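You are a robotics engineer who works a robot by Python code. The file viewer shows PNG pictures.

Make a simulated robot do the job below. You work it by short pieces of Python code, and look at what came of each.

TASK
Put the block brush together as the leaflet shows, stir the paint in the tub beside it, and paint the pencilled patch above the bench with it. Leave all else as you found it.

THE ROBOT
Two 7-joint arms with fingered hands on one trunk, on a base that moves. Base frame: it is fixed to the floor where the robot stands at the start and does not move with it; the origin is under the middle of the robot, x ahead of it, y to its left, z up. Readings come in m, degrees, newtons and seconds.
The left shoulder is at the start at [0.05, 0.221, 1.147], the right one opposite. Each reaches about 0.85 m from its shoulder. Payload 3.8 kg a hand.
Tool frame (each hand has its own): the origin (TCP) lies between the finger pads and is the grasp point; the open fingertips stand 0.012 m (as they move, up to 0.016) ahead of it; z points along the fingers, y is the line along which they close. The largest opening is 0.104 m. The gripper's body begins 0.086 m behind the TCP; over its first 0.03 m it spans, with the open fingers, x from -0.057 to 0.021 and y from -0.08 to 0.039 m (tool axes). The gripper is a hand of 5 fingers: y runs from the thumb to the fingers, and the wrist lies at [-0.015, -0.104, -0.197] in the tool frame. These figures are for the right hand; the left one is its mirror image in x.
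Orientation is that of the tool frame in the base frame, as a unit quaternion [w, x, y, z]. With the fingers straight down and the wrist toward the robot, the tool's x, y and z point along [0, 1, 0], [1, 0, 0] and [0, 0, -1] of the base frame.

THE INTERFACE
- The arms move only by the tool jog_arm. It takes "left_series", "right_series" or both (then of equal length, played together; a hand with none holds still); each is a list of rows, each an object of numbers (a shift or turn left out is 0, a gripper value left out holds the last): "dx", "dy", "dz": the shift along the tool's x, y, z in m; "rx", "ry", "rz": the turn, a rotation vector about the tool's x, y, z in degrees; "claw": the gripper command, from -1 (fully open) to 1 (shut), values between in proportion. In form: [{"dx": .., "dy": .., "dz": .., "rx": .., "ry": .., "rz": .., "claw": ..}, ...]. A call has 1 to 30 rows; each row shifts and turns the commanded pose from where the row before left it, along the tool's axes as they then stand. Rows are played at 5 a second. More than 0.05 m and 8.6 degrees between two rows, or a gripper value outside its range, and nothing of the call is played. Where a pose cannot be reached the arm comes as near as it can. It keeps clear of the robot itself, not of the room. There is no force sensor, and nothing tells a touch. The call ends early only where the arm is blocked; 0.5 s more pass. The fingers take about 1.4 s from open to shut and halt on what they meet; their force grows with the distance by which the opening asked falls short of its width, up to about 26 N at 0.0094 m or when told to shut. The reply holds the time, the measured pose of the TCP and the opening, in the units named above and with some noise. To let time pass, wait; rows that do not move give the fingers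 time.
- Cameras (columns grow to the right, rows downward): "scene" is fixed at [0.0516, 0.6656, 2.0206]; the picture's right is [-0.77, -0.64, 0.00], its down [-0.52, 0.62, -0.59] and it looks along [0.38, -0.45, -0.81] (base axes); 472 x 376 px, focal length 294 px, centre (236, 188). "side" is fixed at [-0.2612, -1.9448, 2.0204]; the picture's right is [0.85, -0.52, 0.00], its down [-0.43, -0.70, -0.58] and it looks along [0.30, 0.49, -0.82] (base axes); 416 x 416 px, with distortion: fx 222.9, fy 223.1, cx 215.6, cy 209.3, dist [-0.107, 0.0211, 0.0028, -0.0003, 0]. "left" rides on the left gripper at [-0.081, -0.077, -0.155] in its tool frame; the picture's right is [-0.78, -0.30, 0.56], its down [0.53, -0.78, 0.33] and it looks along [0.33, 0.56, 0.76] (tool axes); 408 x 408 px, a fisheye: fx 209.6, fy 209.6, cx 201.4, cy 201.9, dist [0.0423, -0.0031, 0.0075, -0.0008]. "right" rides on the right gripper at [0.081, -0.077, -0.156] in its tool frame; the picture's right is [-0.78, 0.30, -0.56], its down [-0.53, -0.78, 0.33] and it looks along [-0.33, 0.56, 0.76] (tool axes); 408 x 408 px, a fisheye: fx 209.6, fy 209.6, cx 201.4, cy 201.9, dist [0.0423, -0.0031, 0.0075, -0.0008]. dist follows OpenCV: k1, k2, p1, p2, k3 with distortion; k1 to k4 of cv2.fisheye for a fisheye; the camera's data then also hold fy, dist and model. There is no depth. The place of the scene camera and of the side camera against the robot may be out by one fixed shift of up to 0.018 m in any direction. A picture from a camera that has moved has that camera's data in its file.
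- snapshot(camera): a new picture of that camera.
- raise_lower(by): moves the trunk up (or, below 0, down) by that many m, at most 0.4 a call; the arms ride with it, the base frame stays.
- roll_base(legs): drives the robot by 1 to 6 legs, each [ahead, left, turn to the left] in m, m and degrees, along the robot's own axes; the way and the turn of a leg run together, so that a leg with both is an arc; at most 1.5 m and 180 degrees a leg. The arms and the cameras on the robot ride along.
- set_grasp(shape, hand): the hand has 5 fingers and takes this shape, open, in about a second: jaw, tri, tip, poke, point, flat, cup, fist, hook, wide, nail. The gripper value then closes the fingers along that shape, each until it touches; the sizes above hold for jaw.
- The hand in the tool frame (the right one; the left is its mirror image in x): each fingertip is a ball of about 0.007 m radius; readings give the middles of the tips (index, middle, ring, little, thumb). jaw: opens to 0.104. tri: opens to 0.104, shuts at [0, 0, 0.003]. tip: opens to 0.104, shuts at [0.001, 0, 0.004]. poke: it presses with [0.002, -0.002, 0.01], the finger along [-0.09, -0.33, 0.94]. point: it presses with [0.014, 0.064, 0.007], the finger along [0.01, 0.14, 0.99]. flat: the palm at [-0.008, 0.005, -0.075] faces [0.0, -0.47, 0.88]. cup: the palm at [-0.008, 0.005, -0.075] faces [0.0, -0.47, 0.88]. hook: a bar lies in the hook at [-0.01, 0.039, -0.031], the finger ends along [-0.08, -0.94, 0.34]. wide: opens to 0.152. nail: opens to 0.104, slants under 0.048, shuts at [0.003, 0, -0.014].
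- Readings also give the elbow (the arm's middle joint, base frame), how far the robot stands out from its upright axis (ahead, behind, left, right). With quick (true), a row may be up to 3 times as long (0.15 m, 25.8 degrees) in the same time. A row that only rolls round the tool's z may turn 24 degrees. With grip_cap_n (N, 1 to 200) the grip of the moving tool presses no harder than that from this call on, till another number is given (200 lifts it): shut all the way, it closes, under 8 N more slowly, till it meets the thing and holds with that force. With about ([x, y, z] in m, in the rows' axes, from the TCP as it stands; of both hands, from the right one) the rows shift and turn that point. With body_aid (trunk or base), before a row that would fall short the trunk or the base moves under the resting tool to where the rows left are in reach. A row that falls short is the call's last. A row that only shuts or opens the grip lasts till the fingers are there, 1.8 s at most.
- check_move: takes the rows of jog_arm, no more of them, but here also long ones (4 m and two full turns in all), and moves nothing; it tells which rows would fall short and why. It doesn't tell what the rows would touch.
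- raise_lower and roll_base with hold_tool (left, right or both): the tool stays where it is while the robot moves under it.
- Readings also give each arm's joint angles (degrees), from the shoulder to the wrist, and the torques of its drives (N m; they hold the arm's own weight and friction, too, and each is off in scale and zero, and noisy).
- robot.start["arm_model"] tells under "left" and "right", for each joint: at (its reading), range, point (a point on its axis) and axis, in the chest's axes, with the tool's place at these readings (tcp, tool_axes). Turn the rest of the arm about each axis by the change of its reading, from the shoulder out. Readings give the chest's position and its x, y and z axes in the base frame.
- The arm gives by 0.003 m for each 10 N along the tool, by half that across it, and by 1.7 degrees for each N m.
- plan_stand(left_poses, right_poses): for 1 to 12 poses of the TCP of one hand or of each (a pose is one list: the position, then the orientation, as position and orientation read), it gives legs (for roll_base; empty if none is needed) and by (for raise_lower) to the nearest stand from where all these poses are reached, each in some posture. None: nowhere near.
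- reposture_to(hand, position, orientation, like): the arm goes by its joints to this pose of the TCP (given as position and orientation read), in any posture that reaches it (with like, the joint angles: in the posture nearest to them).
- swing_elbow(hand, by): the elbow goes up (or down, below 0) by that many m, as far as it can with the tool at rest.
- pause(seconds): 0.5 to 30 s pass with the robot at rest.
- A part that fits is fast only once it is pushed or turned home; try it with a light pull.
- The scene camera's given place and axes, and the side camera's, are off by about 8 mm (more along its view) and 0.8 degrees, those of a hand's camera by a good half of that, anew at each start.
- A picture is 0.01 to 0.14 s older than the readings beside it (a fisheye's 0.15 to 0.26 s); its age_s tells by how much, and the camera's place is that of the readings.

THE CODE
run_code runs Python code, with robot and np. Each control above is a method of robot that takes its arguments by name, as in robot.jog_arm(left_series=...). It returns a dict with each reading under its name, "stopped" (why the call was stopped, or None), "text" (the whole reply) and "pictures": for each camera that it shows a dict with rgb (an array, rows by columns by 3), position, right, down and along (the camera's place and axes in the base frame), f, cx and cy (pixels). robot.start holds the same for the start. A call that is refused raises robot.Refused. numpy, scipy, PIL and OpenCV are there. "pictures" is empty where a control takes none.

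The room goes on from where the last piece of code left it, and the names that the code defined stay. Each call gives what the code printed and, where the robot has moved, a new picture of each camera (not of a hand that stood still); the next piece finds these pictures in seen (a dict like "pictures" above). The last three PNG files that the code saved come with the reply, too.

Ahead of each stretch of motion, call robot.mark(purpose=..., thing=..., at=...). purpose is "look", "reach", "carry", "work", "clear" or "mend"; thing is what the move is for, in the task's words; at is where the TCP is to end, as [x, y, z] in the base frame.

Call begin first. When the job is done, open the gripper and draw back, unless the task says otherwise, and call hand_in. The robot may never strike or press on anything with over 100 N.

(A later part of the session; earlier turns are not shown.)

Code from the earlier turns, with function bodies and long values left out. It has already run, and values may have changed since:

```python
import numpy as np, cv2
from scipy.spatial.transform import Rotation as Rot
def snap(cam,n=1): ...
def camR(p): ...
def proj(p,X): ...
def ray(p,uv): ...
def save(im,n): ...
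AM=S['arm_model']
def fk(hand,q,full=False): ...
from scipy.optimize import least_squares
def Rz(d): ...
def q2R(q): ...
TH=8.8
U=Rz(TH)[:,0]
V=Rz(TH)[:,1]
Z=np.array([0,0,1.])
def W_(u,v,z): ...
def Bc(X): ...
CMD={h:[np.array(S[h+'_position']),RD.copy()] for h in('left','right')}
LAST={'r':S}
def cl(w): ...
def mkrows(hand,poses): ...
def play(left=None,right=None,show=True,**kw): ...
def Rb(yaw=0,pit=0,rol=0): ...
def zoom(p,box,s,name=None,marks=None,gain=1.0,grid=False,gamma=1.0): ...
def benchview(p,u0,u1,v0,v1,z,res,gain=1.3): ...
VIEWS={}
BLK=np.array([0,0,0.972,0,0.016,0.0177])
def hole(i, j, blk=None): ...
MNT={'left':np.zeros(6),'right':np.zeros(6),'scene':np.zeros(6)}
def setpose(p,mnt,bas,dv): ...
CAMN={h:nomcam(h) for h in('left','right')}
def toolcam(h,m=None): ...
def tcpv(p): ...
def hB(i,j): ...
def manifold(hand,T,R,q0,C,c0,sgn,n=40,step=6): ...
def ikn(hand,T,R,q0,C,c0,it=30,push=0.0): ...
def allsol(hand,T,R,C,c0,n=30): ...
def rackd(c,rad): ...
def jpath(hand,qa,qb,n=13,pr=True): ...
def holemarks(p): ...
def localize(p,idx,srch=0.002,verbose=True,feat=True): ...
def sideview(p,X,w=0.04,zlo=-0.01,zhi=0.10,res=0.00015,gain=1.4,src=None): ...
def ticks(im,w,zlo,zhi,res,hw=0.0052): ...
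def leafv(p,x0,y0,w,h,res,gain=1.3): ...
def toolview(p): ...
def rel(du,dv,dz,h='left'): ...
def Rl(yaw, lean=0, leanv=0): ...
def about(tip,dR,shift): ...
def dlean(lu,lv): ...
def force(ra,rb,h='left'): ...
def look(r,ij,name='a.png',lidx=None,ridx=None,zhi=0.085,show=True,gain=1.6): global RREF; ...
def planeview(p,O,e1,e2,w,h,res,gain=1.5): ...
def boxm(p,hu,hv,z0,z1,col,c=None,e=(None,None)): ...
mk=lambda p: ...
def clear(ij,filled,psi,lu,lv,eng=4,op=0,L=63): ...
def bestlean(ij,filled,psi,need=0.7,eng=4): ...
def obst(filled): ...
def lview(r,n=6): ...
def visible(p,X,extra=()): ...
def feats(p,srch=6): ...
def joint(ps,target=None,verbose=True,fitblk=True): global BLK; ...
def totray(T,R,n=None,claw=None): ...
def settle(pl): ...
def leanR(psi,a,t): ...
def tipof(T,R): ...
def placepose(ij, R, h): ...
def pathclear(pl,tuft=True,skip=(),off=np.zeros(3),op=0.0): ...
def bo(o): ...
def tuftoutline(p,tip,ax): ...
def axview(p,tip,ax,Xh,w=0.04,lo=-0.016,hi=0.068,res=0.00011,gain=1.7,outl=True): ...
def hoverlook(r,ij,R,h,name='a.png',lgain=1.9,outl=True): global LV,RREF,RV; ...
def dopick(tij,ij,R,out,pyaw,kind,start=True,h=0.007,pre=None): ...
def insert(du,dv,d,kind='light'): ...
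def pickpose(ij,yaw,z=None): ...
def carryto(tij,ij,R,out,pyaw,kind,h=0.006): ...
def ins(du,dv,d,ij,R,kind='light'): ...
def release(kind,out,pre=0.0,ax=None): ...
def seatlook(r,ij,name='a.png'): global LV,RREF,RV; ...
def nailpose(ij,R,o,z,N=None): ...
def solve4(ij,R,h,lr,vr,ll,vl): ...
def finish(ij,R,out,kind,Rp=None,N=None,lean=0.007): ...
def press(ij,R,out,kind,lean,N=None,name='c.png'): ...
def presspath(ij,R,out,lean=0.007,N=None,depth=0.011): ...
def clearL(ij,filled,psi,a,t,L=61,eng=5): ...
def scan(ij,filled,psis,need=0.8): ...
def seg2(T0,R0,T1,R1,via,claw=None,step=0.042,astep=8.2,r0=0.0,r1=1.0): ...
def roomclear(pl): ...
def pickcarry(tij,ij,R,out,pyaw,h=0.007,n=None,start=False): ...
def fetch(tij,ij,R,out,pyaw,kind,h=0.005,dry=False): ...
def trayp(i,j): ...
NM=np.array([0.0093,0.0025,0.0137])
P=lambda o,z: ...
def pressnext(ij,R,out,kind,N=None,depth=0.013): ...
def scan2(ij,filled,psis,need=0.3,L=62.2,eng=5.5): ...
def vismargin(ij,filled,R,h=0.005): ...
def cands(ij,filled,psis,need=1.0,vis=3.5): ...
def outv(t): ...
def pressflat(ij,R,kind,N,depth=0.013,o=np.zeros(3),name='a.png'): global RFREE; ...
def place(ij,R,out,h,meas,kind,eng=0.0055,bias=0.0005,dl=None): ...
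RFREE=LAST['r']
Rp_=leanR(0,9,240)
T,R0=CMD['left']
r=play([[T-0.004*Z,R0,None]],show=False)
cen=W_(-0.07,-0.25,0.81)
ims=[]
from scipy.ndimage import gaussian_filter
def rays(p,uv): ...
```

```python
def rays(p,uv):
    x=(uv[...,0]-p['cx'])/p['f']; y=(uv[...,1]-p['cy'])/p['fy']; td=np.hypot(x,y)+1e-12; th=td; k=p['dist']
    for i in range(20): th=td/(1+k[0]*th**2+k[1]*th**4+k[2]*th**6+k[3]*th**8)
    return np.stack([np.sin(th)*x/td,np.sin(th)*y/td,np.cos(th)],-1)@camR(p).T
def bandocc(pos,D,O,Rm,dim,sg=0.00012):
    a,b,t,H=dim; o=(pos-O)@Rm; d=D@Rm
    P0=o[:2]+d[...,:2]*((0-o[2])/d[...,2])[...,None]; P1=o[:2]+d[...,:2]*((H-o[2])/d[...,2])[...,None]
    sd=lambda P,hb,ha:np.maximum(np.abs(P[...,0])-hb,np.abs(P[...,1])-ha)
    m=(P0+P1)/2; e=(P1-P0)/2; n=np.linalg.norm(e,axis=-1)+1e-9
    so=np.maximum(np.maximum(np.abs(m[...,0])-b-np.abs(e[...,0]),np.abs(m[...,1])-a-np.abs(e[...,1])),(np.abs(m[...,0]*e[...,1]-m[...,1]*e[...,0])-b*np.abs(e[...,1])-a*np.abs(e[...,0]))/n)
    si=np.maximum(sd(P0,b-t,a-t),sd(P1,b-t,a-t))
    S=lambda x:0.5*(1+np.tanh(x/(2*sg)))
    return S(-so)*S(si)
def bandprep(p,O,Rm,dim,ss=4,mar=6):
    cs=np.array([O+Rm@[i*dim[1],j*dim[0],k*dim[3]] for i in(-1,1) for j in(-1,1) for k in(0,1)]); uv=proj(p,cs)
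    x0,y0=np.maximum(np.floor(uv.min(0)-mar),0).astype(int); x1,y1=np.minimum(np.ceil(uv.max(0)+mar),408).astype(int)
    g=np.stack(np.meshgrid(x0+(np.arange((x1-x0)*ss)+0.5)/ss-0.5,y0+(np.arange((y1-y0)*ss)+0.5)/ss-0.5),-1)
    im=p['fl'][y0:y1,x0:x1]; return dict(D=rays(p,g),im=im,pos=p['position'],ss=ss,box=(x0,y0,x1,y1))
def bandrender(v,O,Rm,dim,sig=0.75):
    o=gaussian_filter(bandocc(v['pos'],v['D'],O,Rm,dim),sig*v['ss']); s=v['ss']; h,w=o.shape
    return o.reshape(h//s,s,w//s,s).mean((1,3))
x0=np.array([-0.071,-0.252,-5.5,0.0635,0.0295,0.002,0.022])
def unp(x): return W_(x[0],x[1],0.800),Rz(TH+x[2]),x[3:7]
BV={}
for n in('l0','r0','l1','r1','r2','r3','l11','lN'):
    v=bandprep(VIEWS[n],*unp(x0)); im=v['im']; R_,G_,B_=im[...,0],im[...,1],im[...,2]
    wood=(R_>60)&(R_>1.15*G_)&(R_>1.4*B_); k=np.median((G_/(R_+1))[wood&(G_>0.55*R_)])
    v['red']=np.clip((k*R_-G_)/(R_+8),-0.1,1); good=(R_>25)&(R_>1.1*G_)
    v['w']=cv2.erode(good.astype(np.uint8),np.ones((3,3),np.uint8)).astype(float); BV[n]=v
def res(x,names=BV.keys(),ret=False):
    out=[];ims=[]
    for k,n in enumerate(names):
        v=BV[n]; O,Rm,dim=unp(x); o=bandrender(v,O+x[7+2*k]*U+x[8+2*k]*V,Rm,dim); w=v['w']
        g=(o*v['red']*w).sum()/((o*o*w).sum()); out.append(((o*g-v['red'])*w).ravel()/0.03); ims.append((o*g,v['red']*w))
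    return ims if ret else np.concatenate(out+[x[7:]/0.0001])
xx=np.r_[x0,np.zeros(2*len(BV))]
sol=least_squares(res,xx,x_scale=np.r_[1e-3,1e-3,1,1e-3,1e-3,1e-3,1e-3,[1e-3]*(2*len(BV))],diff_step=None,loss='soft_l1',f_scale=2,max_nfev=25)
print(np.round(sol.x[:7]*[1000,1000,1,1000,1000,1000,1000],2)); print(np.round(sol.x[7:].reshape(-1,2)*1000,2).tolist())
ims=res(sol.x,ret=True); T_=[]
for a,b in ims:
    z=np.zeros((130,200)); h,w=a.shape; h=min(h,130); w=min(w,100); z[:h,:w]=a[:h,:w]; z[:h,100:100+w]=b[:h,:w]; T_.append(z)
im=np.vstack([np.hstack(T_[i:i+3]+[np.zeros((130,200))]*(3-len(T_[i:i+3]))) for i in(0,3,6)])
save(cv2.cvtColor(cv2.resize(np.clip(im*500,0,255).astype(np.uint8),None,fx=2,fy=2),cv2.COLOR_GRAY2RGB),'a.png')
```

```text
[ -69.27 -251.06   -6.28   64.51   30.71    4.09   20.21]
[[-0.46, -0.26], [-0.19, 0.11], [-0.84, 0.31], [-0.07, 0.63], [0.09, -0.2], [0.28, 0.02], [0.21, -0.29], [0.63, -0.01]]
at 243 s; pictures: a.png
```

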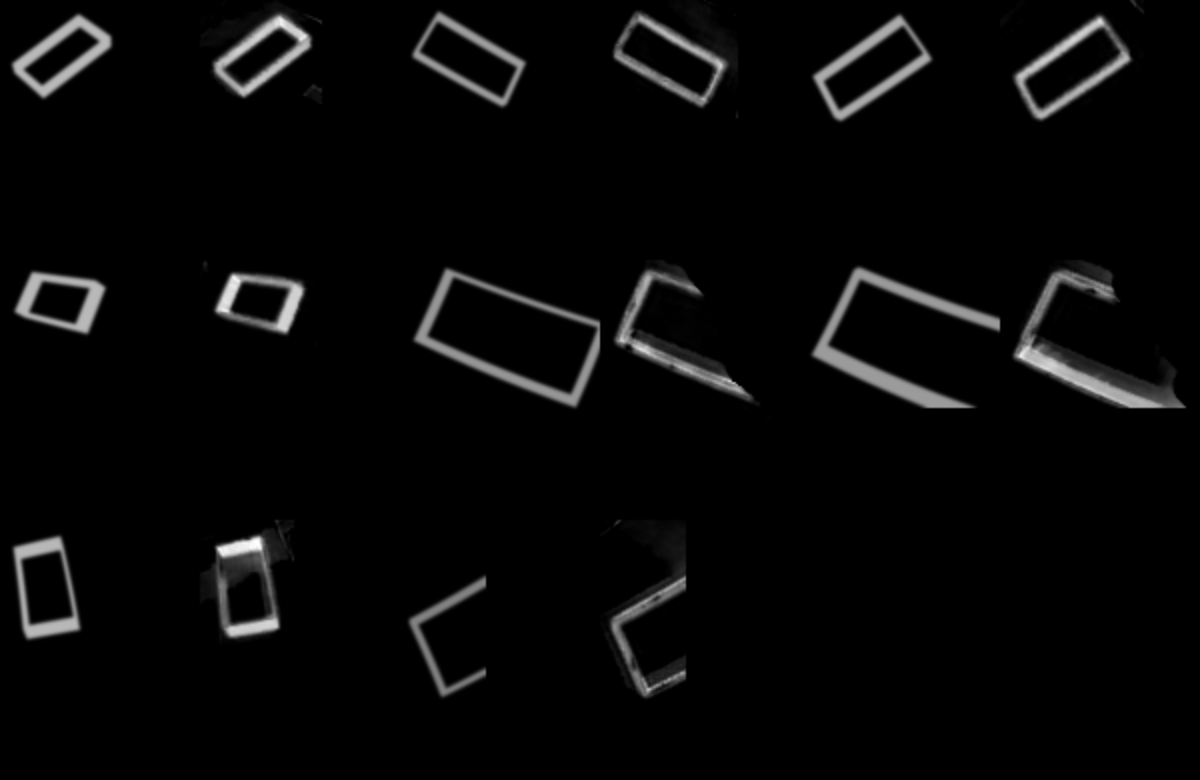

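```python
r=LAST['r']; print({k:r[k] for k in r if 'stand' in k or 'out' in k or 'base' in k}); print(r['text'][:1500])
C=np.array(r['chest axes']).T; c0=np.array(r['chest position'])
print(AM['right']['range']); print('shoulder',Bc(C@np.array(AM['right']['point'][1])+c0))
def RT(x,y,z): return np.array([x,y,z]).T
poses={'band':(W_(-0.069,-0.245,0.819),Rb(-6.3)),'block':(W_(0.005,0.008,0.97),Rb(0.5)),'blockhi':(W_(0.005,0.008,1.06),Rb(0.5)),
 'G':(W_(0.005,0.003,0.91),RT(Z,-V,U)),'D':(W_(0.265,-0.185,0.94),RT(-Z,V,U)),'Pside':(W_(0.245,-0.2,1.07),RT(U,-Z,V)),'Pdown':(W_(0.245,-0.2,1.07),RT(U,-V,-Z))}
for n,(T,R) in poses.items():
    for sh in ([0] if n in('band','block','blockhi','G') else [0,0.15]):
        print(n,sh,[(np.round(q).astype(int).tolist(),round(m)) for q,m,e in allsol('right',T,R,C,c0+sh*U,n=20)][:4])
print(np.round(r['right_joint angles']))
```

```text
{"left joints allow a turn about the tool's z of": [100.0, -40.0], 'stands out': [0.695, 0.375, 0.338, 0.493]}
time_s: 243.1
left_position: [0.6681, 0.3225, 1.0219]
left_orientation: [-0.022, 0.644, 0.761, 0.077]
left_gripper_width: 0.0003
left_shape: tri
left_fingertips: [[-0.0086, 0.0032, 0.003], [0.01, -0.0019, -0.0005], [0.0248, -0.004, -0.0663], [0.0375, -0.0051, -0.0705], [-0.001, -0.0042, 0.0032]]
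left_joint angles: [106.1, -1.1, -90.3, 70.0, 55.9, -85.4, 70.0]
left_joint torques: [6.78, -0.6, 1.11, 0.17, 2.14, -0.56, -0.09]
left_elbow: [0.372, 0.5666, 1.1929]
right_position: [0.699, 0.2655, 0.9445]
right_orientation: [-0.451, 0.549, 0.659, 0.247]
right_gripper_width: 0.1035
right_shape: jaw
right_fingertips: [[0.0062, 0.0583, 0.0025], [-0.0111, 0.0593, 0.0034], [-0.0273, 0.0596, 0.0002], [-0.0435, 0.0562, -0.0189], [0.0005, -0.0587, 0.0016]]
right_joint angles: [57.0, 46.6, -43.7, 75.2, -70.7, 54.7, -158.2]
right_joint torques: [18.51, 3.59, 6.78, 5.54, 0.43, -0.68, -0.09]
right_elbow: [0.3582, -0.0462, 1.0257]
left joints allow a turn about the tool's z of: [100.0, -40.0]
trunk travel left (down, up): [-0.225, 0.231]
robot x, y, heading: [0.0692, 0.3319, 9.0]
stands out: [0.695, 0.375, 0.338, 0.493]
chest position: [0.0765, 0.3336, 1.156]
chest axes: [[0.9789, 0.1526, -0.1358], [-0.154, 0.9881, 0.0], [0.1342, 0.021, 0.9907]]
[[-66.0, 170.0], [-23.0, 147.0], [-147.0, 147.0], [2.0, 144.0], [-164.0, 164.0], [-115.0, 115.0], [-172.0, 172.0]]
shoulder [-0.5239 -0.1779  1.1508]
band 0 [([13, 8, 8, 116, 7, -85, 2], 28), ([94, 72, -109, 116, 41, -52, 71], 28), ([13, 36, -7, 116, 23, -79, 26], 28), ([85, 73, -99, 116, -139, 53, -112], 25)]
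block 0 [([109, 29, -100, 97, -117, 71, -106], 44), ([103, 30, -93, 96, 59, -75, 71], 40), ([84, 27, -71, 97, -134, 87, -118], 28), ([64, 16, -46, 97, 25, -98, 46], 17)]
blockhi 0 [([119, 28, -98, 93, -106, 75, -112], 40), ([96, 26, -71, 93, -124, 91, -120], 24), ([139, 21, -124, 93, 93, -57, 70], 23), ([66, 0, -29, 93, 11, -111, 31], 4)]
G 0 [([25, -5, -46, 82, 100, 84, -8], 18), ([101, -11, -141, 82, -140, 110, 55], 5), ([24, -6, -45, 82, -82, -83, 172], 0)]
D 0 []
D 0.15 [([40, 50, -41, 86, -21, 16, -13], 58), ([34, 43, -29, 86, -46, 19, 6], 58), ([81, 58, -99, 86, -115, -25, 106], 48), ([87, 57, -109, 86, 71, 28, -77], 38)]
Pside 0 []
Pside 0.15 []
Pdown 0 []
Pdown 0.15 [([112, 3, -109, 21, -105, 106, -81], 9), ([111, 3, -100, 21, 67, -107, 99], 8), ([103, -17, 59, 21, 81, 102, -100], 6), ([98, -10, 13, 21, -53, -109, 81], 6)]
[  57.   47.  -44.   75.  -71.   55. -158.]
at 243 s; pictures: none, as the robot has not moved
```

```python
ps=snap('side',8); zoom(ps,(90,30,260,210),5.5,'a.png',gain=1.3,gamma=0.8)
pc=snap('scene',8); zoom(pc,(120,110,400,376),3.5,'b.png',gain=1.2,gamma=0.85)
ims=[benchview(VIEWS[n],0.02,0.38,-0.38,-0.04,0.81,0.0007,gain=1.5) for n in('l1','r0')]
save(np.hstack(ims),'c.png')
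```

```text
at 243 s; pictures: a.png, b.png, c.png
```

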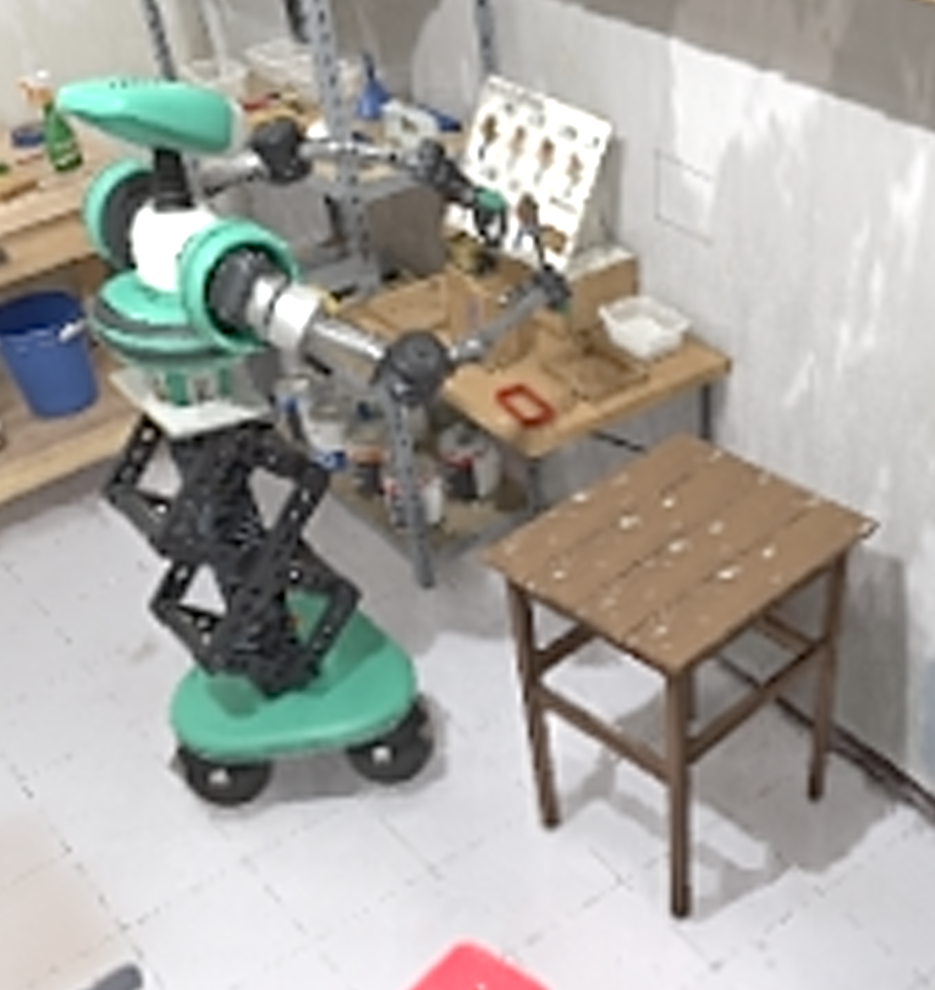

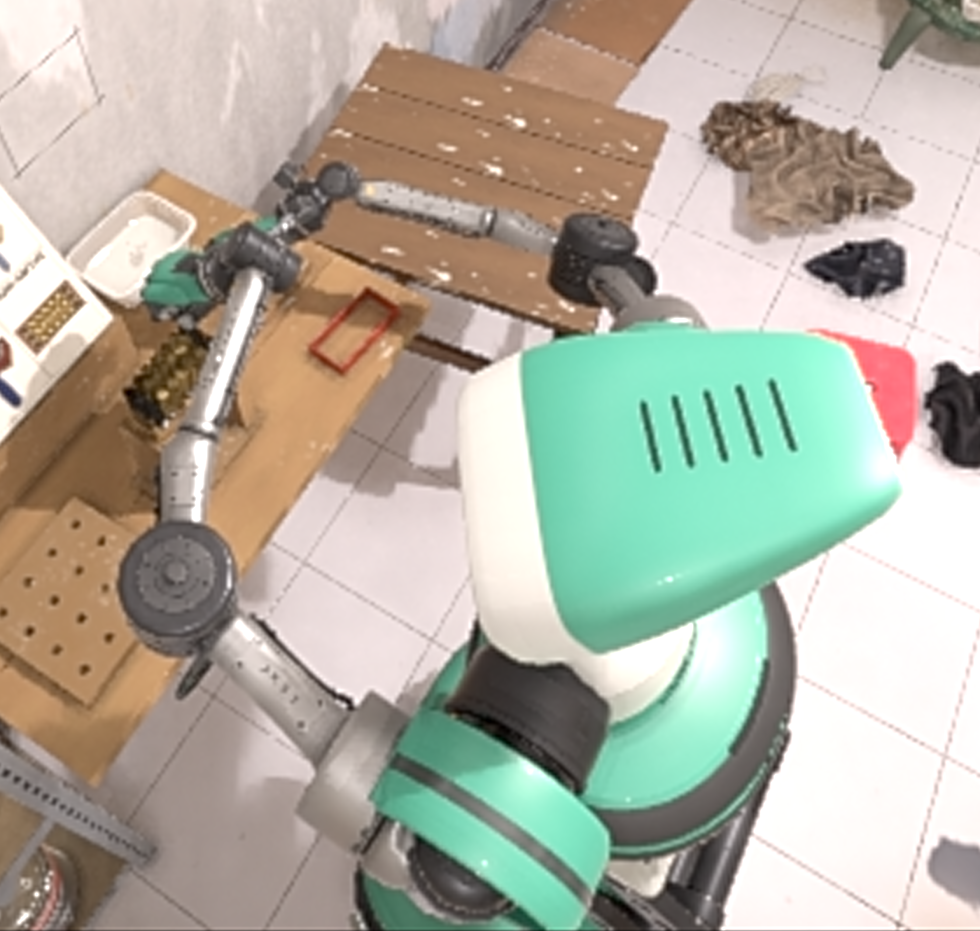

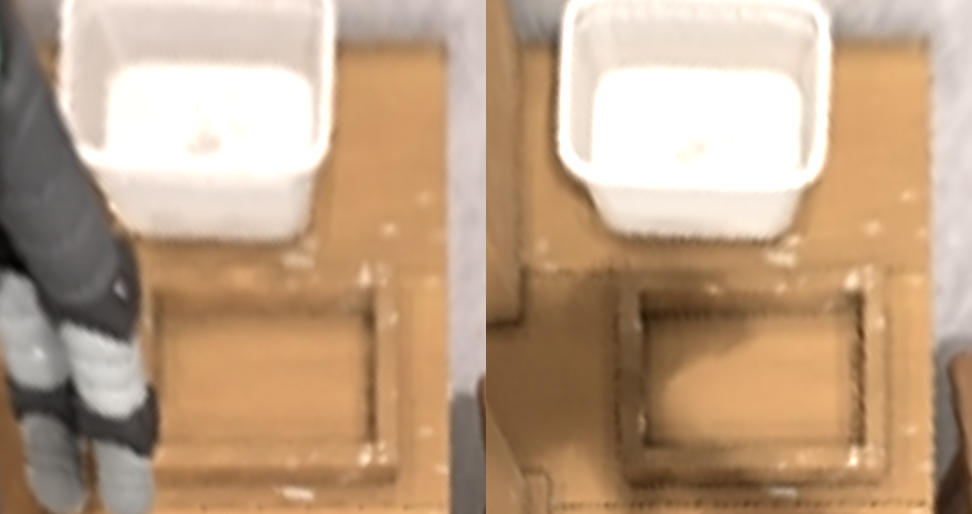

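```python
def simq(h,pl,q0,C,c0,push=6):
    q=np.array(q0,float); out=[]
    for P_ in pl:
        q,e,m=ikn(h,P_[0],P_[1],q,C,c0,it=12,push=push); out.append((q.copy(),e,m))
    return out
BAND=np.array([-0.0693,-0.2511,-6.28]); DIM=np.array([0.0635,0.0297,0.002,0.020])
T0,R0=CMD['left']; b0=Bc(T0)
TLo,RLo=W_(0.035,0.14,0.95),Rb(0,-20,-55)
P1=[W_(b0[0],b0[1],1.05),R0,None]
plL=[P1]+seg2(P1[0],R0,TLo,RLo,[W_(b0[0],0.0,1.10),W_(0.03,0.19,1.10)],r0=0.1)
print(len(plL),pathclear(plL[1:],tuft=False),roomclear(plL))
s=simq('left',plL,r['left_joint angles'],C,c0); print([np.round(x[0]).astype(int).tolist() for x in s[::3]+s[-1:]],min(x[2] for x in s))
t,rr,pts,ax=fk('left',s[-1][0],True); print('elbow,wrist',Bc(C@pts[3]+c0),Bc(C@pts[5]+c0),'cam',Bc(TLo+RLo@np.array([-0.081,-0.077,-0.155])))
Rband=Rb(BAND[2]); Tband=W_(BAND[0],BAND[1],0.818)+0.005*Rband[:,0]
T0,R0=CMD['right']; b0=Bc(T0)
plR=seg2(T0,R0,Tband+0.035*Z,Rband,[W_(-0.05,-0.23,0.95)],claw=cl(0.088),r1=0.9)
s=simq('right',plR,r['right_joint angles'],C,c0); print(len(plR),[np.round(x[0]).astype(int).tolist() for x in s[::3]+s[-1:]],min(x[2] for x in s))
print(robot.check_move(left_series=mkrows('left',plL))['text'])
print(robot.check_move(right_series=mkrows('right',plR+[[Tband,Rband,None],[Tband+0.15*Z,Rband,None],[W_(0.005,0.008,1.07),Rb(0.5),None],[W_(0.005,0.008,0.965),Rb(0.5),None]]))['text'])
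```

```text
11 (np.float64(-0.0053), 0) 0.004
[[109, -1, -89, 69, 59, -87, 68], [108, 21, -83, 84, 69, -80, 64], [96, 41, -73, 87, 86, -66, 49], [76, 44, -64, 76, 109, -56, 26], [71, 41, -61, 71, 113, -57, 20]] 21.770522481132957
elbow,wrist [-0.3068  0.4374  1.0568] [0.0043 0.3297 1.0646] cam [0.0157 0.2344 1.115 ]
9 [[57, 51, -45, 82, -77, 54, -153], [60, 66, -51, 101, -97, 56, -140], [61, 73, -59, 115, -122, 61, -127], [59, 74, -65, 118, -136, 62, -121]] 18.750986872385795
every row is in reach
left fingertips at the last pose, as now bent (base frame): [[0.658, 0.512, 0.954], [0.652, 0.527, 0.942], [0.663, 0.589, 0.966], [0.662, 0.599, 0.958], [0.65, 0.518, 0.95]]
right hand would fall short: row 12, 13 (row 12: the arm would meet the other arm; short by 0.155 m and 3.0 degrees; the last pose is in reach with the trunk moved by 0.05 m; with body_aid the robot looks for a place from which the rows are in reach)
right fingertips at the last pose, as now bent (base frame): [[0.699, 0.4, 0.963], [0.703, 0.384, 0.962], [0.705, 0.368, 0.966], [0.706, 0.352, 0.985], [0.584, 0.375, 0.964]]
at 243 s; pictures: scene, side
```

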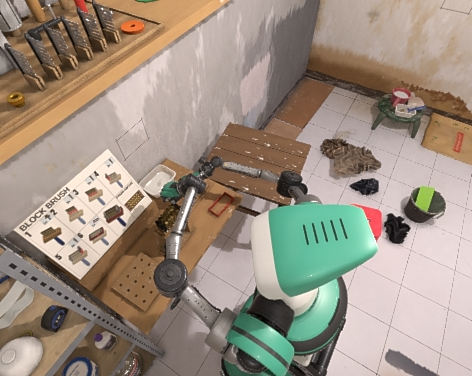

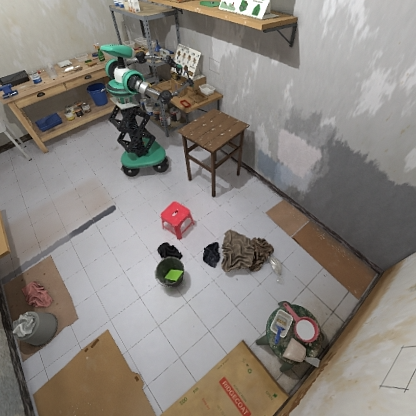

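```python
T0,R0=CMD['left']; b0=Bc(T0); P1=[W_(b0[0],b0[1],1.05),R0,None]
blk=np.array([hole(0,0)+i*0.03*U+j*0.064*V+k*Z for i in(-1,1) for j in(-1,1) for k in(-0.024,0.02)])
for TL,a in [((0.02,0.125,0.95),(0,-20,-45)),((0.0,0.125,0.94),(5,-25,-45)),((0.02,0.13,0.94),(-10,-15,-40)),((0.02,0.13,0.93),(-20,-15,-35)),((0.0,0.13,0.93),(-10,-15,-45))]:
    TLo,RLo=W_(*TL),Rb(*a)
    plL=[P1]+seg2(P1[0],R0,TLo,RLo,[W_(b0[0],0.0,1.10),W_(TL[0],0.17,1.10)],r0=0.1)
    keep=CMD['left']; CMD['left']=P1[:2]; pc_=pathclear(plL[1:],tuft=False); CMD['left']=keep
    s=simq('left',plL,r['left_joint angles'],C,c0); t,rr,pts,ax=fk('left',s[-1][0],True)
    tc=toolcam('left'); cam=dict(tc); cam['position']=TLo+RLo@tc['position']
    for k in('right','down','along'): cam[k]=RLo@tc[k]
    uv=proj(cam,blk)
    print(TL,a,len(plL),pc_,roomclear(plL),round(min(x[2] for x in s)),'wrist',np.round(Bc(C@pts[5]+c0),3),'cam',np.round(Bc(cam['position']),3),np.round(uv.min(0)),np.round(uv.max(0)))
```

```text
(0.02, 0.125, 0.95) (0, -20, -45) 10 (np.float64(0.0187), 0) 0.041 22 wrist [-0.011  0.292  1.096] cam [-0.005  0.196  1.136] [238. 155.] [348. 249.]
(0.0, 0.125, 0.94) (5, -25, -45) 10 (np.float64(0.0187), 0) 0.042 22 wrist [-0.026  0.292  1.087] cam [-0.016  0.196  1.127] [234. 143.] [347. 233.]
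(0.02, 0.13, 0.94) (-10, -15, -40) 10 (np.float64(0.0188), 0) 0.046 22 wrist [-0.003  0.288  1.097] cam [-0.011  0.189  1.129] [241. 130.] [353. 235.]
(0.02, 0.13, 0.93) (-20, -15, -35) 10 (np.float64(0.0187), 0) 0.05 22 wrist [0.02  0.276 1.1  ] cam [-0.006  0.178  1.123] [236.  99.] [347. 217.]
(0.0, 0.13, 0.93) (-10, -15, -45) 10 (np.float64(0.0187), 0) 0.033 22 wrist [-0.021  0.301  1.073] cam [-0.028  0.205  1.114] [232. 122.] [341. 218.]
at 243 s; pictures: none, as the robot has not moved
```

```python
TLo,RLo=W_(0.02,0.13,0.94),Rb(-10,-15,-40)
plL=[P1]+seg2(P1[0],R0,TLo,RLo,[W_(b0[0],0.0,1.10),W_(0.02,0.17,1.10)],r0=0.1)
plL+=[[TLo,RLo,None]]
robot.mark(purpose='reach',thing='red band (left hand draws back from the tufts)',at=Tband.tolist())
r=play(left=plL,right=plR)
```

```text
t 245.6 stopped None chest [0.0788, 0.3338, 1.1531] base [0.0692, 0.3319, 9.0]
left B [0.0213 0.1315 0.9391] err mm [ 1.3  1.5 -0.9] deg [-0.12 -0.07  0.12] w 0.0003 q [77.1, 41.0, -66.3, 76.6, 101.3, -60.1, 23.0]
right B [-0.072  -0.2485  0.8519] err mm [-3.2 -2.4 -1.1] deg [-0.   -0.   -0.09] w 0.0869 q [54.3, 74.3, -59.6, 119.4, -136.4, 62.3, -121.8]
at 246 s; pictures: scene, right, left, side
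```

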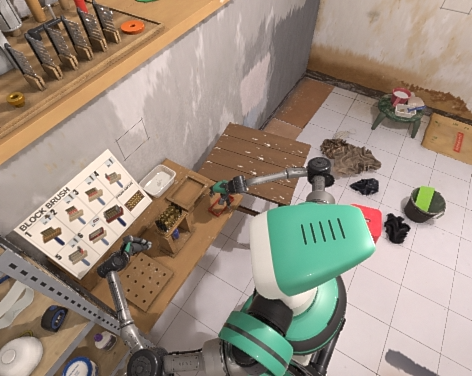

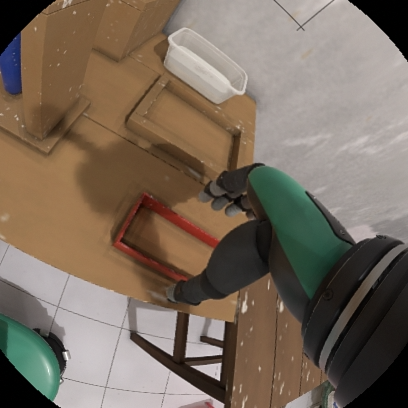

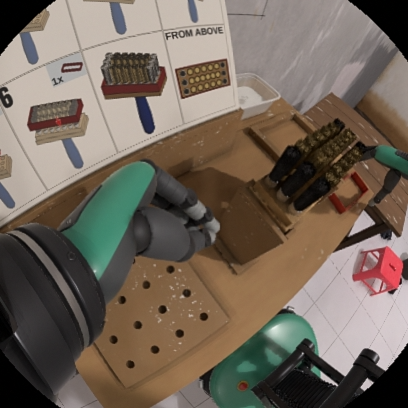

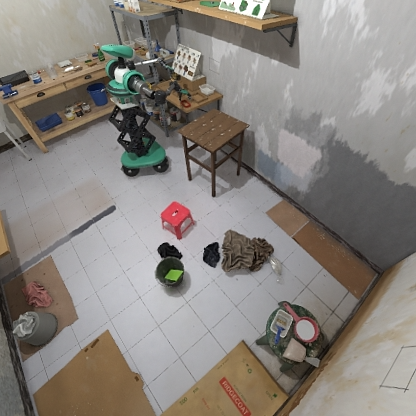

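```python
def hview(h,r,n=8,fit=True):
    p=snap(h,n); p['name']=h; p['gray']=p['fl'].mean(2).astype(np.float32); p['T']=np.array(r[h+'_position']); p['R']=q2R(r[h+'_orientation']); p['raw']={k:np.array(p[k]) for k in('position','right','down','along')}
    setpose(p,MNT[h],np.zeros(3),np.r_[0.5*(p['T']+p['R']@CAMN[h][0]-p['raw']['position']),0,0,0])
    if fit: camfit(p)
    return p
def camfit(p,verbose=True):
    X,uv=feats(p); pos=p['position'].copy(); Rc=camR(p)
    if len(X)<6: print(p['name'],'few feats',len(X)); return
    def st(x): p['position']=pos+x[:3]; p['right'],p['down'],p['along']=(Rot.from_rotvec(x[3:]).as_matrix()@Rc).T
    def f(x): st(x); return np.r_[((proj(p,X)-uv)/0.25).ravel(),x[:3]/0.002,x[3:]/0.004]
    o=least_squares(f,np.zeros(6),loss='cauchy',f_scale=2,x_scale=1e-3); e=f(o.x)[:-6].reshape(-1,2)*0.25
    if verbose: print(p['name'],'feats',len(X),'med',np.round(np.median(np.linalg.norm(e,axis=1)),2),'shift',np.round(o.x[:3]*1000,1),np.round(np.degrees(o.x[3:]),2))
pR=hview('right',r); pL=hview('left',r); VIEWS['rB']=pR; VIEWS['lB']=pL
for h,p in(('right',pR),('left',pL)): print(h,'tcp-cmd',np.round((Bc(tcpv(p)[0])-Bc(CMD[h][0]))*1000,1))
Rm=Rz(TH+BAND[2]); O=W_(BAND[0],BAND[1],0.8)
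zoom(pR,(100,175,240,315),6,'a.png',marks=boxm(pR,DIM[1],DIM[0],0,DIM[3],(0,255,255),c=O,e=(Rm[:,0],Rm[:,1])),gain=1.5)
def blkmarks(p,b=None):
    b=BLK if b is None else b; Rm=Rz(TH+b[3]); c=hole(0,0,b)
    return boxm(p,0.0272,0.061,-0.014,0,(0,255,255),c=c,e=(Rm[:,0],Rm[:,1]))+boxm(p,0.0295,0.0635,-0.024,-0.014,(255,0,255),c=c,e=(Rm[:,0],Rm[:,1]))
a=zoom(pL,(235,110,375,250),5,None,marks=blkmarks(pL),gain=1.8); b=zoom(pL,(235,110,375,250),5,None,gain=1.8); save(np.hstack([a,b]),'b.png')
zoom(pL,(10,30,240,190),4.5,'c.png',gain=1.2)
```

```text
right feats 7 med 0.28 shift [0.9 0.9 0.8] [-0.28 -0.14  0.2 ]
left feats 35 med 0.14 shift [-0.2  0.4  1.1] [ 0.26 -0.17 -0.02]
right tcp-cmd [-2.3 -1.9 -1. ]
left tcp-cmd [2.9 3.8 0.1]
at 246 s; pictures: a.png, b.png, c.png
```

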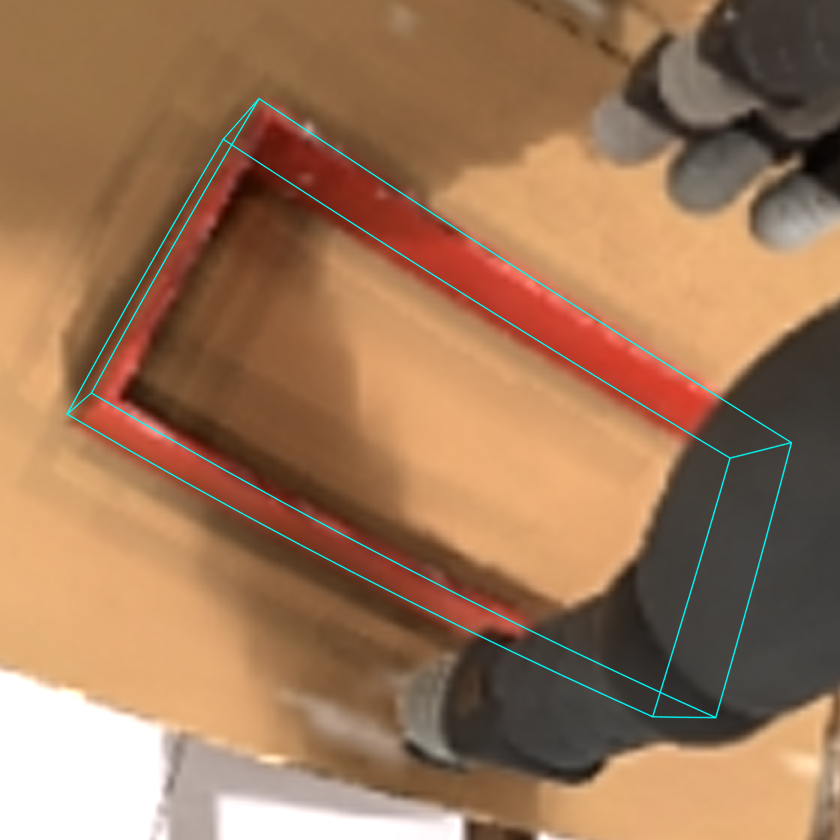

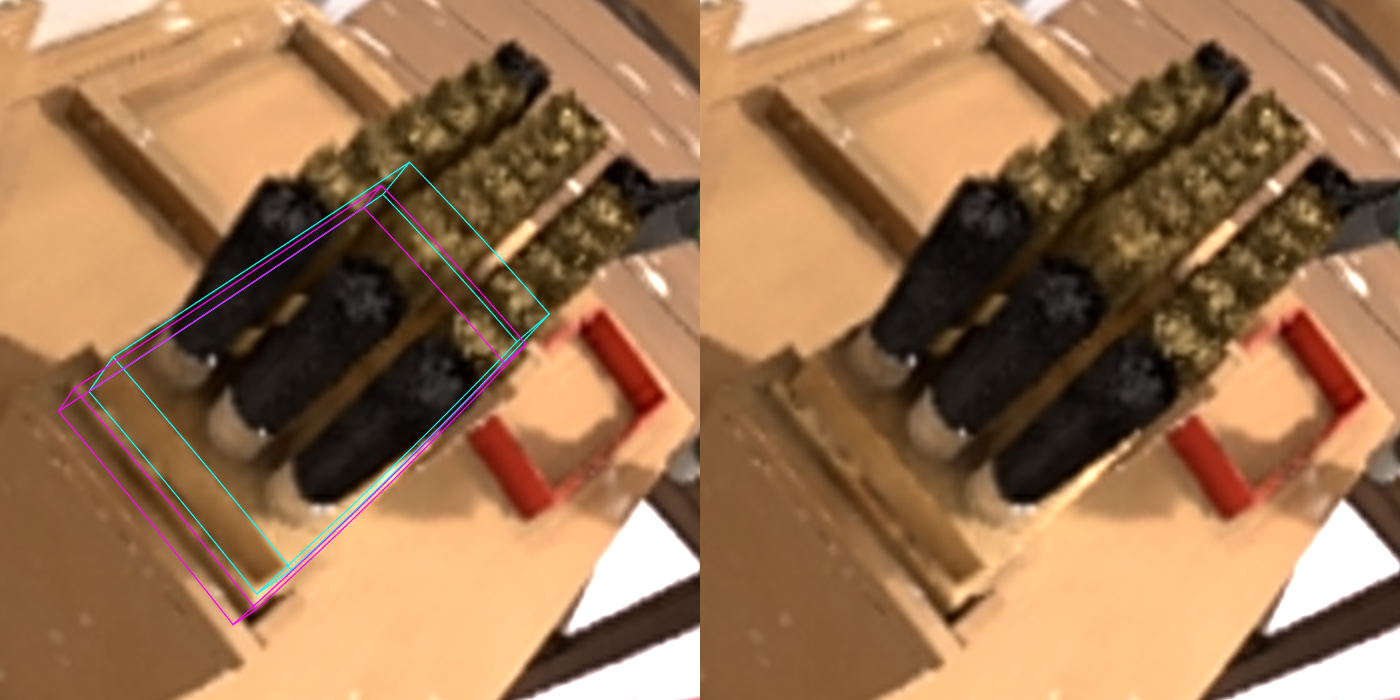

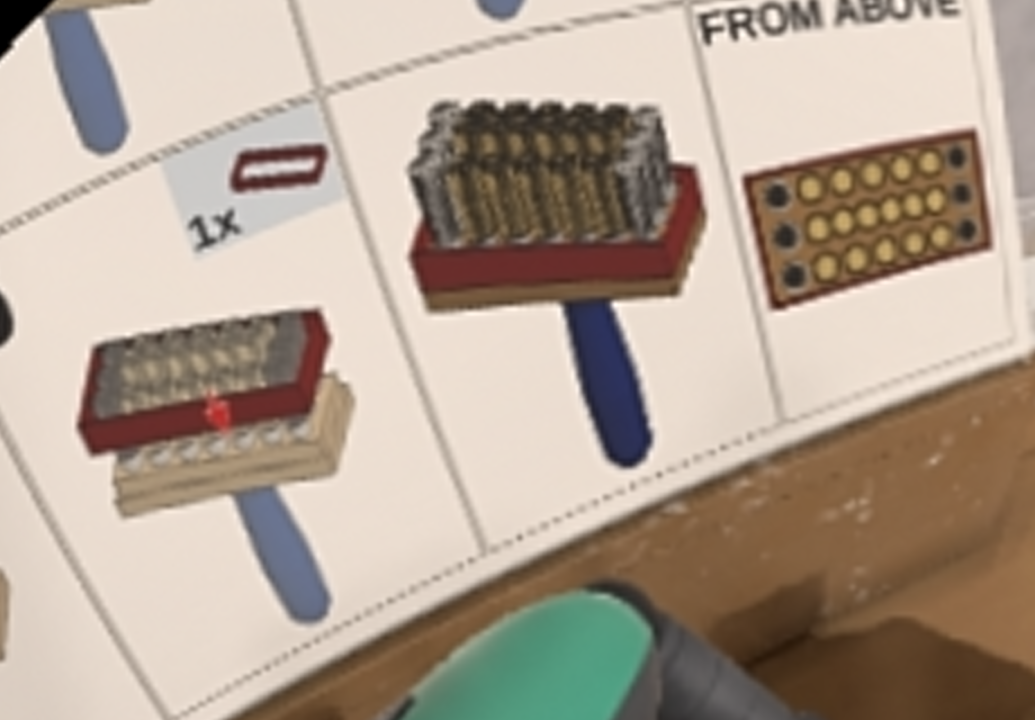

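```python
OFFR=np.array([-0.0026,-0.002,-0.001]); Tg=Tband-bo(OFFR)
robot.mark(purpose='reach',thing='red band',at=Tg.tolist())
r=play(right=[[Tg+0.012*Z,Rband,cl(0.078)],[Tg,Rband,None],[Tg,Rband,cl(0.051)]],grip_cap_n=200)
print(np.round(np.array(r['right_fingertips'])*1000,1))
pR=hview('right',r); print('tcp-cmd',np.round((Bc(tcpv(pR)[0])-Bc(CMD['right'][0]))*1000,1))
zoom(pR,(90,155,260,325),5,'a.png',marks=boxm(pR,DIM[1],DIM[0],0,DIM[3],(0,255,255),c=O,e=(Rm[:,0],Rm[:,1])),gain=1.7)
```

```text
t 247.6 stopped None chest [0.0786, 0.3336, 1.153] base [0.0692, 0.3319, 9.0]
right B [-0.0689 -0.2464  0.8179] err mm [-2.7 -2.2 -1.1] deg [ 0.    0.   -0.09] w 0.0517 q [51.7, 71.8, -61.4, 116.3, -140.7, 59.5, -120.3]
[[  6.1  35.4   4.2]
 [-10.3  34.8   4. ]
 [-28.3  33.8   0. ]
 [-43.   31.3 -12.1]
 [  1.2 -33.9   2.4]]
right feats 7 med 0.45 shift [ 0.4  0.6 -0.1] [-0.08 -0.09  0.2 ]
tcp-cmd [-1.6 -1.  -0.1]
at 248 s; pictures: scene, right, side, a.png
```

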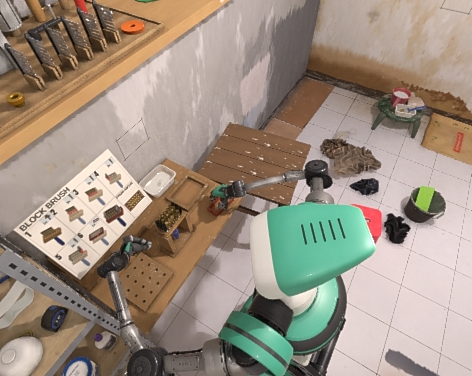

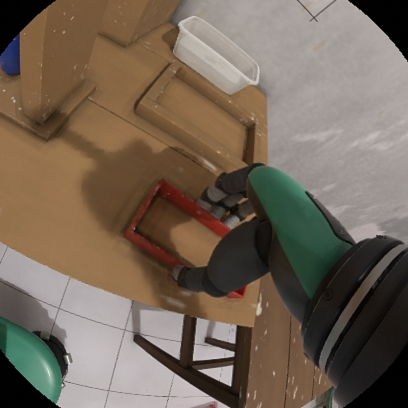

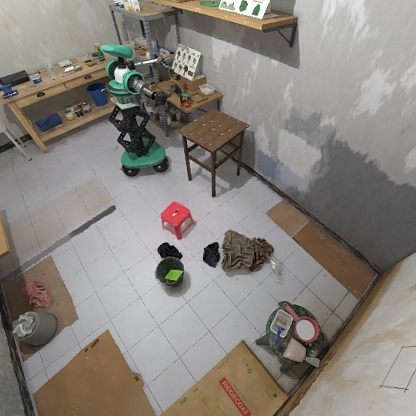

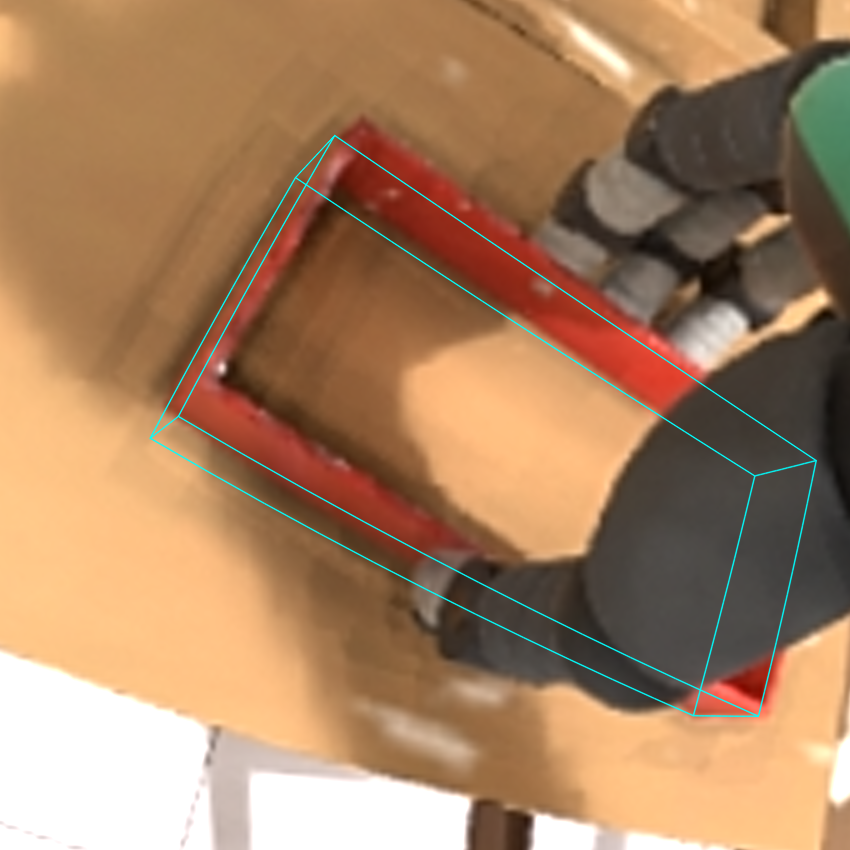

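```python
def redprep(p,O,Rm,mar=9):
    v=bandprep(p,O,Rm,DIM,ss=3,mar=mar); im=v['im']; R_,G_,B_=im[...,0],im[...,1],im[...,2]
    v['red']=np.clip((0.66*R_-G_)/(R_+8),0.0,0.36)
    hand=((R_<1.12*G_)&(R_<95))|(G_>1.1*R_)|(R_<20)
    v['w']=1-cv2.dilate(hand.astype(np.uint8),np.ones((3,3),np.uint8)).astype(float); return v
def bandfit(ps,O,Rm,masks=None,sig=1.0,t=0.0028,pri=(0.004,0.08),name=None):
    vs=[redprep(p,O,Rm) for p in ps]; dim=np.array([0.0625+t/2,0.0287+t/2,t,0.020])
    if masks:
        for v,m in zip(vs,masks):
            if m is not None: v['w']=v['w']*m(v)
    cen=O+Rm[:,2]*0.01
    def ps_(x): R_=Rot.from_rotvec(x[3:]).as_matrix()@Rm; return cen+x[:3]-R_[:,2]*0.01,R_
    def f(x,ret=False):
        o_,R_=ps_(x); out=[]; ims=[]
        for v in vs:
            o=bandrender(v,o_,R_,dim,sig); w=v['w']; g=(o*v['red']*w).sum()/((o*o*w).sum()+1e-9); out.append(((o*g-v['red'])*w).ravel()/0.06); ims.append(np.stack([v['red']*w,o*g*w,o*g*(1-w)],-1))
        return ims if ret else np.concatenate(out+[x[:3]/pri[0],x[3:]/pri[1]])
    s=least_squares(f,np.zeros(6),x_scale=[1e-3]*3+[0.02]*3,loss='soft_l1',f_scale=1.5,max_nfev=30)
    if name:
        ims=f(s.x,True); H=max(i.shape[0] for i in ims); im=np.hstack([np.pad(i,((0,H-i.shape[0]),(0,4),(0,0))) for i in ims])
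        save(cv2.resize(np.clip(im*650,0,255).astype(np.uint8),None,fx=4,fy=4,interpolation=cv2.INTER_CUBIC),name)
    return ps_(s.x)
def bandmarks(p,O,Rm,col=(0,255,255)):
    out=[]; t=np.linspace(0,1,12)[:,None]; a,b,H=DIM[0],DIM[1],DIM[3]
    cs=[(-b,-a),(-b,a),(b,a),(b,-a)]
    for k in range(4):
        A=O+Rm@[*cs[k],0]; B=O+Rm@[*cs[(k+1)%4],0]; h=Rm[:,2]*H
        for P_,Q_ in((A,B),(A+h,B+h),(A,A+h)): out.append((proj(p,P_*(1-t)+Q_*t),col,'line'))
    return out
def bandstat(O,Rm,ref=None):
    Rr=Rz(TH).T@Rm; e=Rot.from_matrix(Rr).as_rotvec(degrees=True); return np.round(Bc(O)*1000,1),np.round(e,2)
Ob,Rbn=bandfit([pR],O+0.002*U,Rz(TH+BAND[2]-2.5)); Ob,Rbn=bandfit([pR],Ob,Rbn,name='b.png'); print(bandstat(Ob,Rbn))
zoom(pR,(90,155,260,325),5,'a.png',marks=bandmarks(pR,Ob,Rbn),gain=1.7)
```

```text
(array([ -66. , -253.4,  800.2]), array([-0.89, -0.3 , -9.15]))
at 248 s; pictures: b.png, a.png
```

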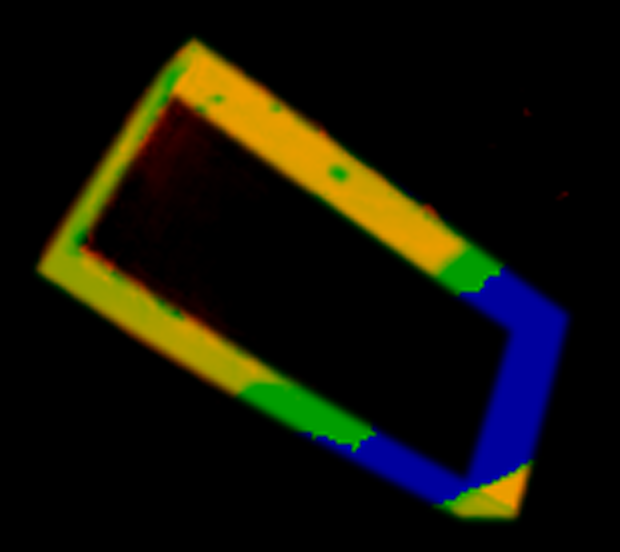

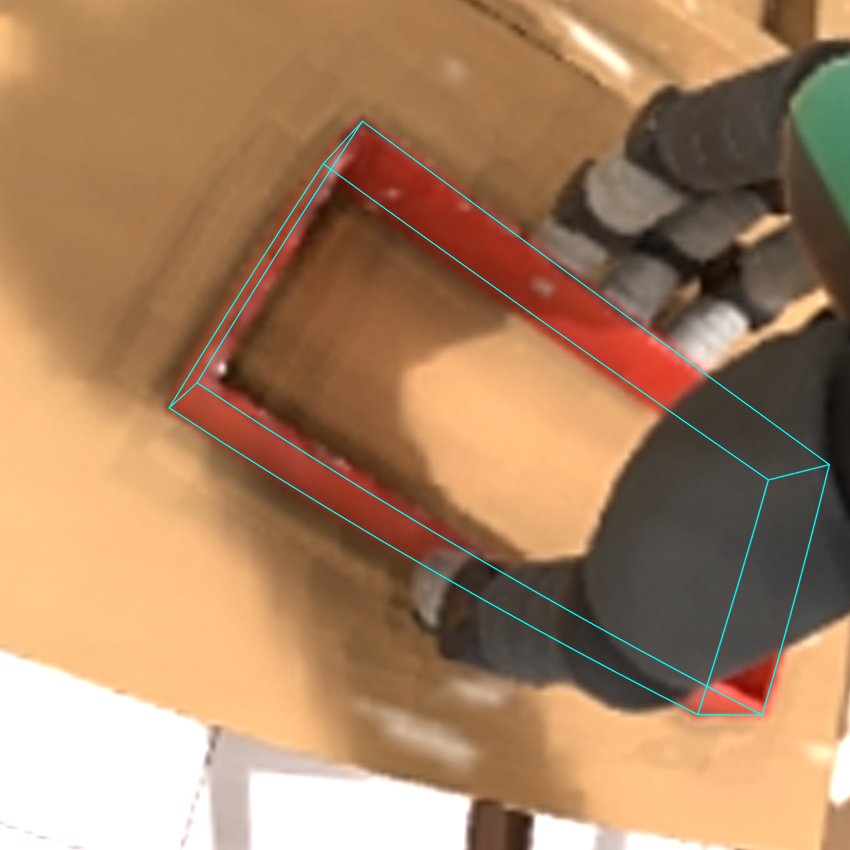

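```python
Tv,Rv=tcpv(pR); BT=Rv.T@(Ob-Tv); BR=Rv.T@Rbn; print(np.round(BT*1000,1))
def bandpose(z,off,b=None):
    b=BLK if b is None else b; Rm=Rz(TH+b[3]); R=Rm@BR.T; return hole(0,0,b)+z*Z-R@BT-bo(off),R
Th,Rh=bandpose(0.068,np.array([-0.0016,-0.001,0.0]))
T0,R0=CMD['right']; b0=Bc(T0); bh=Bc(Th)
pl=[[T0+0.008*Z,R0,None]]+seg2(T0+0.008*Z,R0,Th+0.004*Z,Rh,[W_(b0[0],b0[1],1.08),W_(-0.02,-0.20,1.10),W_(bh[0],bh[1]-0.02,1.09)],r0=0.1,r1=0.8)+[[Th,Rh,None],[Th,Rh,None]]
print([np.round(Bc(p_[0]),3).tolist() for p_ in pl])
txt=robot.check_move(right_series=mkrows('right',pl+[[bandpose(-0.02,np.zeros(3))[0],Rh,None]]))['text']; print(txt)
if 'every row' in txt:
    robot.mark(purpose='carry',thing='red band over the tufts',at=Th.tolist())
    r=play(right=pl)
```

```text
[-8.1  2.7 18.7]
[[-0.066, -0.244, 0.827], [-0.066, -0.244, 0.854], [-0.065, -0.243, 0.887], [-0.063, -0.24, 0.924], [-0.06, -0.235, 0.962], [-0.054, -0.225, 0.999], [-0.046, -0.207, 1.034], [-0.035, -0.179, 1.06], [-0.025, -0.144, 1.075], [-0.015, -0.107, 1.081], [-0.008, -0.07, 1.081], [-0.002, -0.036, 1.077], [0.002, -0.007, 1.069], [0.004, 0.012, 1.056], [0.004, 0.012, 1.052], [0.004, 0.012, 1.052]]
every row is in reach
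right fingertips at the last pose, as now bent (base frame): [[0.672, 0.401, 0.96], [0.676, 0.384, 0.96], [0.679, 0.367, 0.964], [0.679, 0.352, 0.975], [0.606, 0.381, 0.962]]
t 251.2 stopped None chest [0.0781, 0.3338, 1.1505] base [0.0692, 0.3319, 9.0]
right B [0.0042 0.0105 1.0518] err mm [ 0.4 -1.5 -0. ] deg [-0.01 -0.02 -0.14] w 0.0541 q [90.1, 25.1, -63.1, 94.1, -127.8, 93.7, -124.9]
at 251 s; pictures: scene, right, side
```

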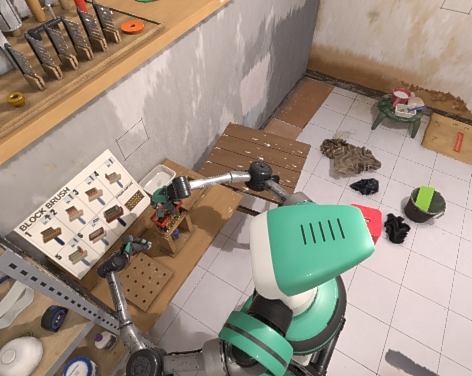

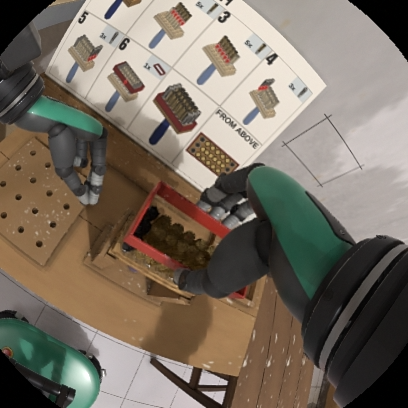

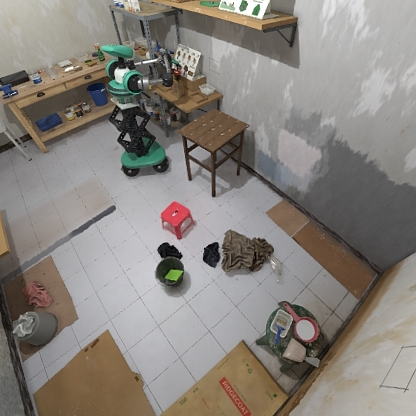

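```python
def lsnap(n=8):
    p=snap('left',n); q=dict(VIEWS['lB']); q['rgb']=p['rgb']; q['fl']=p['fl']; q['gray']=p['fl'].mean(2).astype(np.float32); return q
pR=hview('right',r); pL=lsnap(); camfit(pL)
Tv,Rv=tcpv(pR); print('tcp-cmd',np.round((Bc(Tv)-Bc(CMD['right'][0]))*1000,1))
O0,R0b=Tv+Rv@BT,Rv@BR; print('pred',bandstat(O0,R0b))
Ob,Rbn=bandfit([pR,pL],O0,R0b,name='c.png'); print('fit',bandstat(Ob,Rbn),'blk',BLK[:4])
zoom(pR,(90,165,260,335),5,'a.png',marks=bandmarks(pR,Ob,Rbn,(0,255,0))+blkmarks(pR),gain=1.7)
zoom(pL,(240,60,408,250),5,'b.png',marks=bandmarks(pL,Ob,Rbn,(0,255,0))+blkmarks(pL),gain=1.7)
```

```text
right feats 51 med 0.16 shift [ 0.6  2.7 -1. ] [-0.11 -0.09 -0.04]
left feats 31 med 0.15 shift [ 1.   0.1 -1.8] [-0.29  0.12 -0.24]
tcp-cmd [ 1.3  0.1 -0.6]
pred (array([   8.1,    4.4, 1032.4]), array([-0.28,  0.06,  0.28]))
fit (array([   6.5,    3.1, 1033.2]), array([0.41, 0.67, 2.23])) blk [0.0052 0.0034 0.9649 0.4863]
at 251 s; pictures: c.png, a.png, b.png
```

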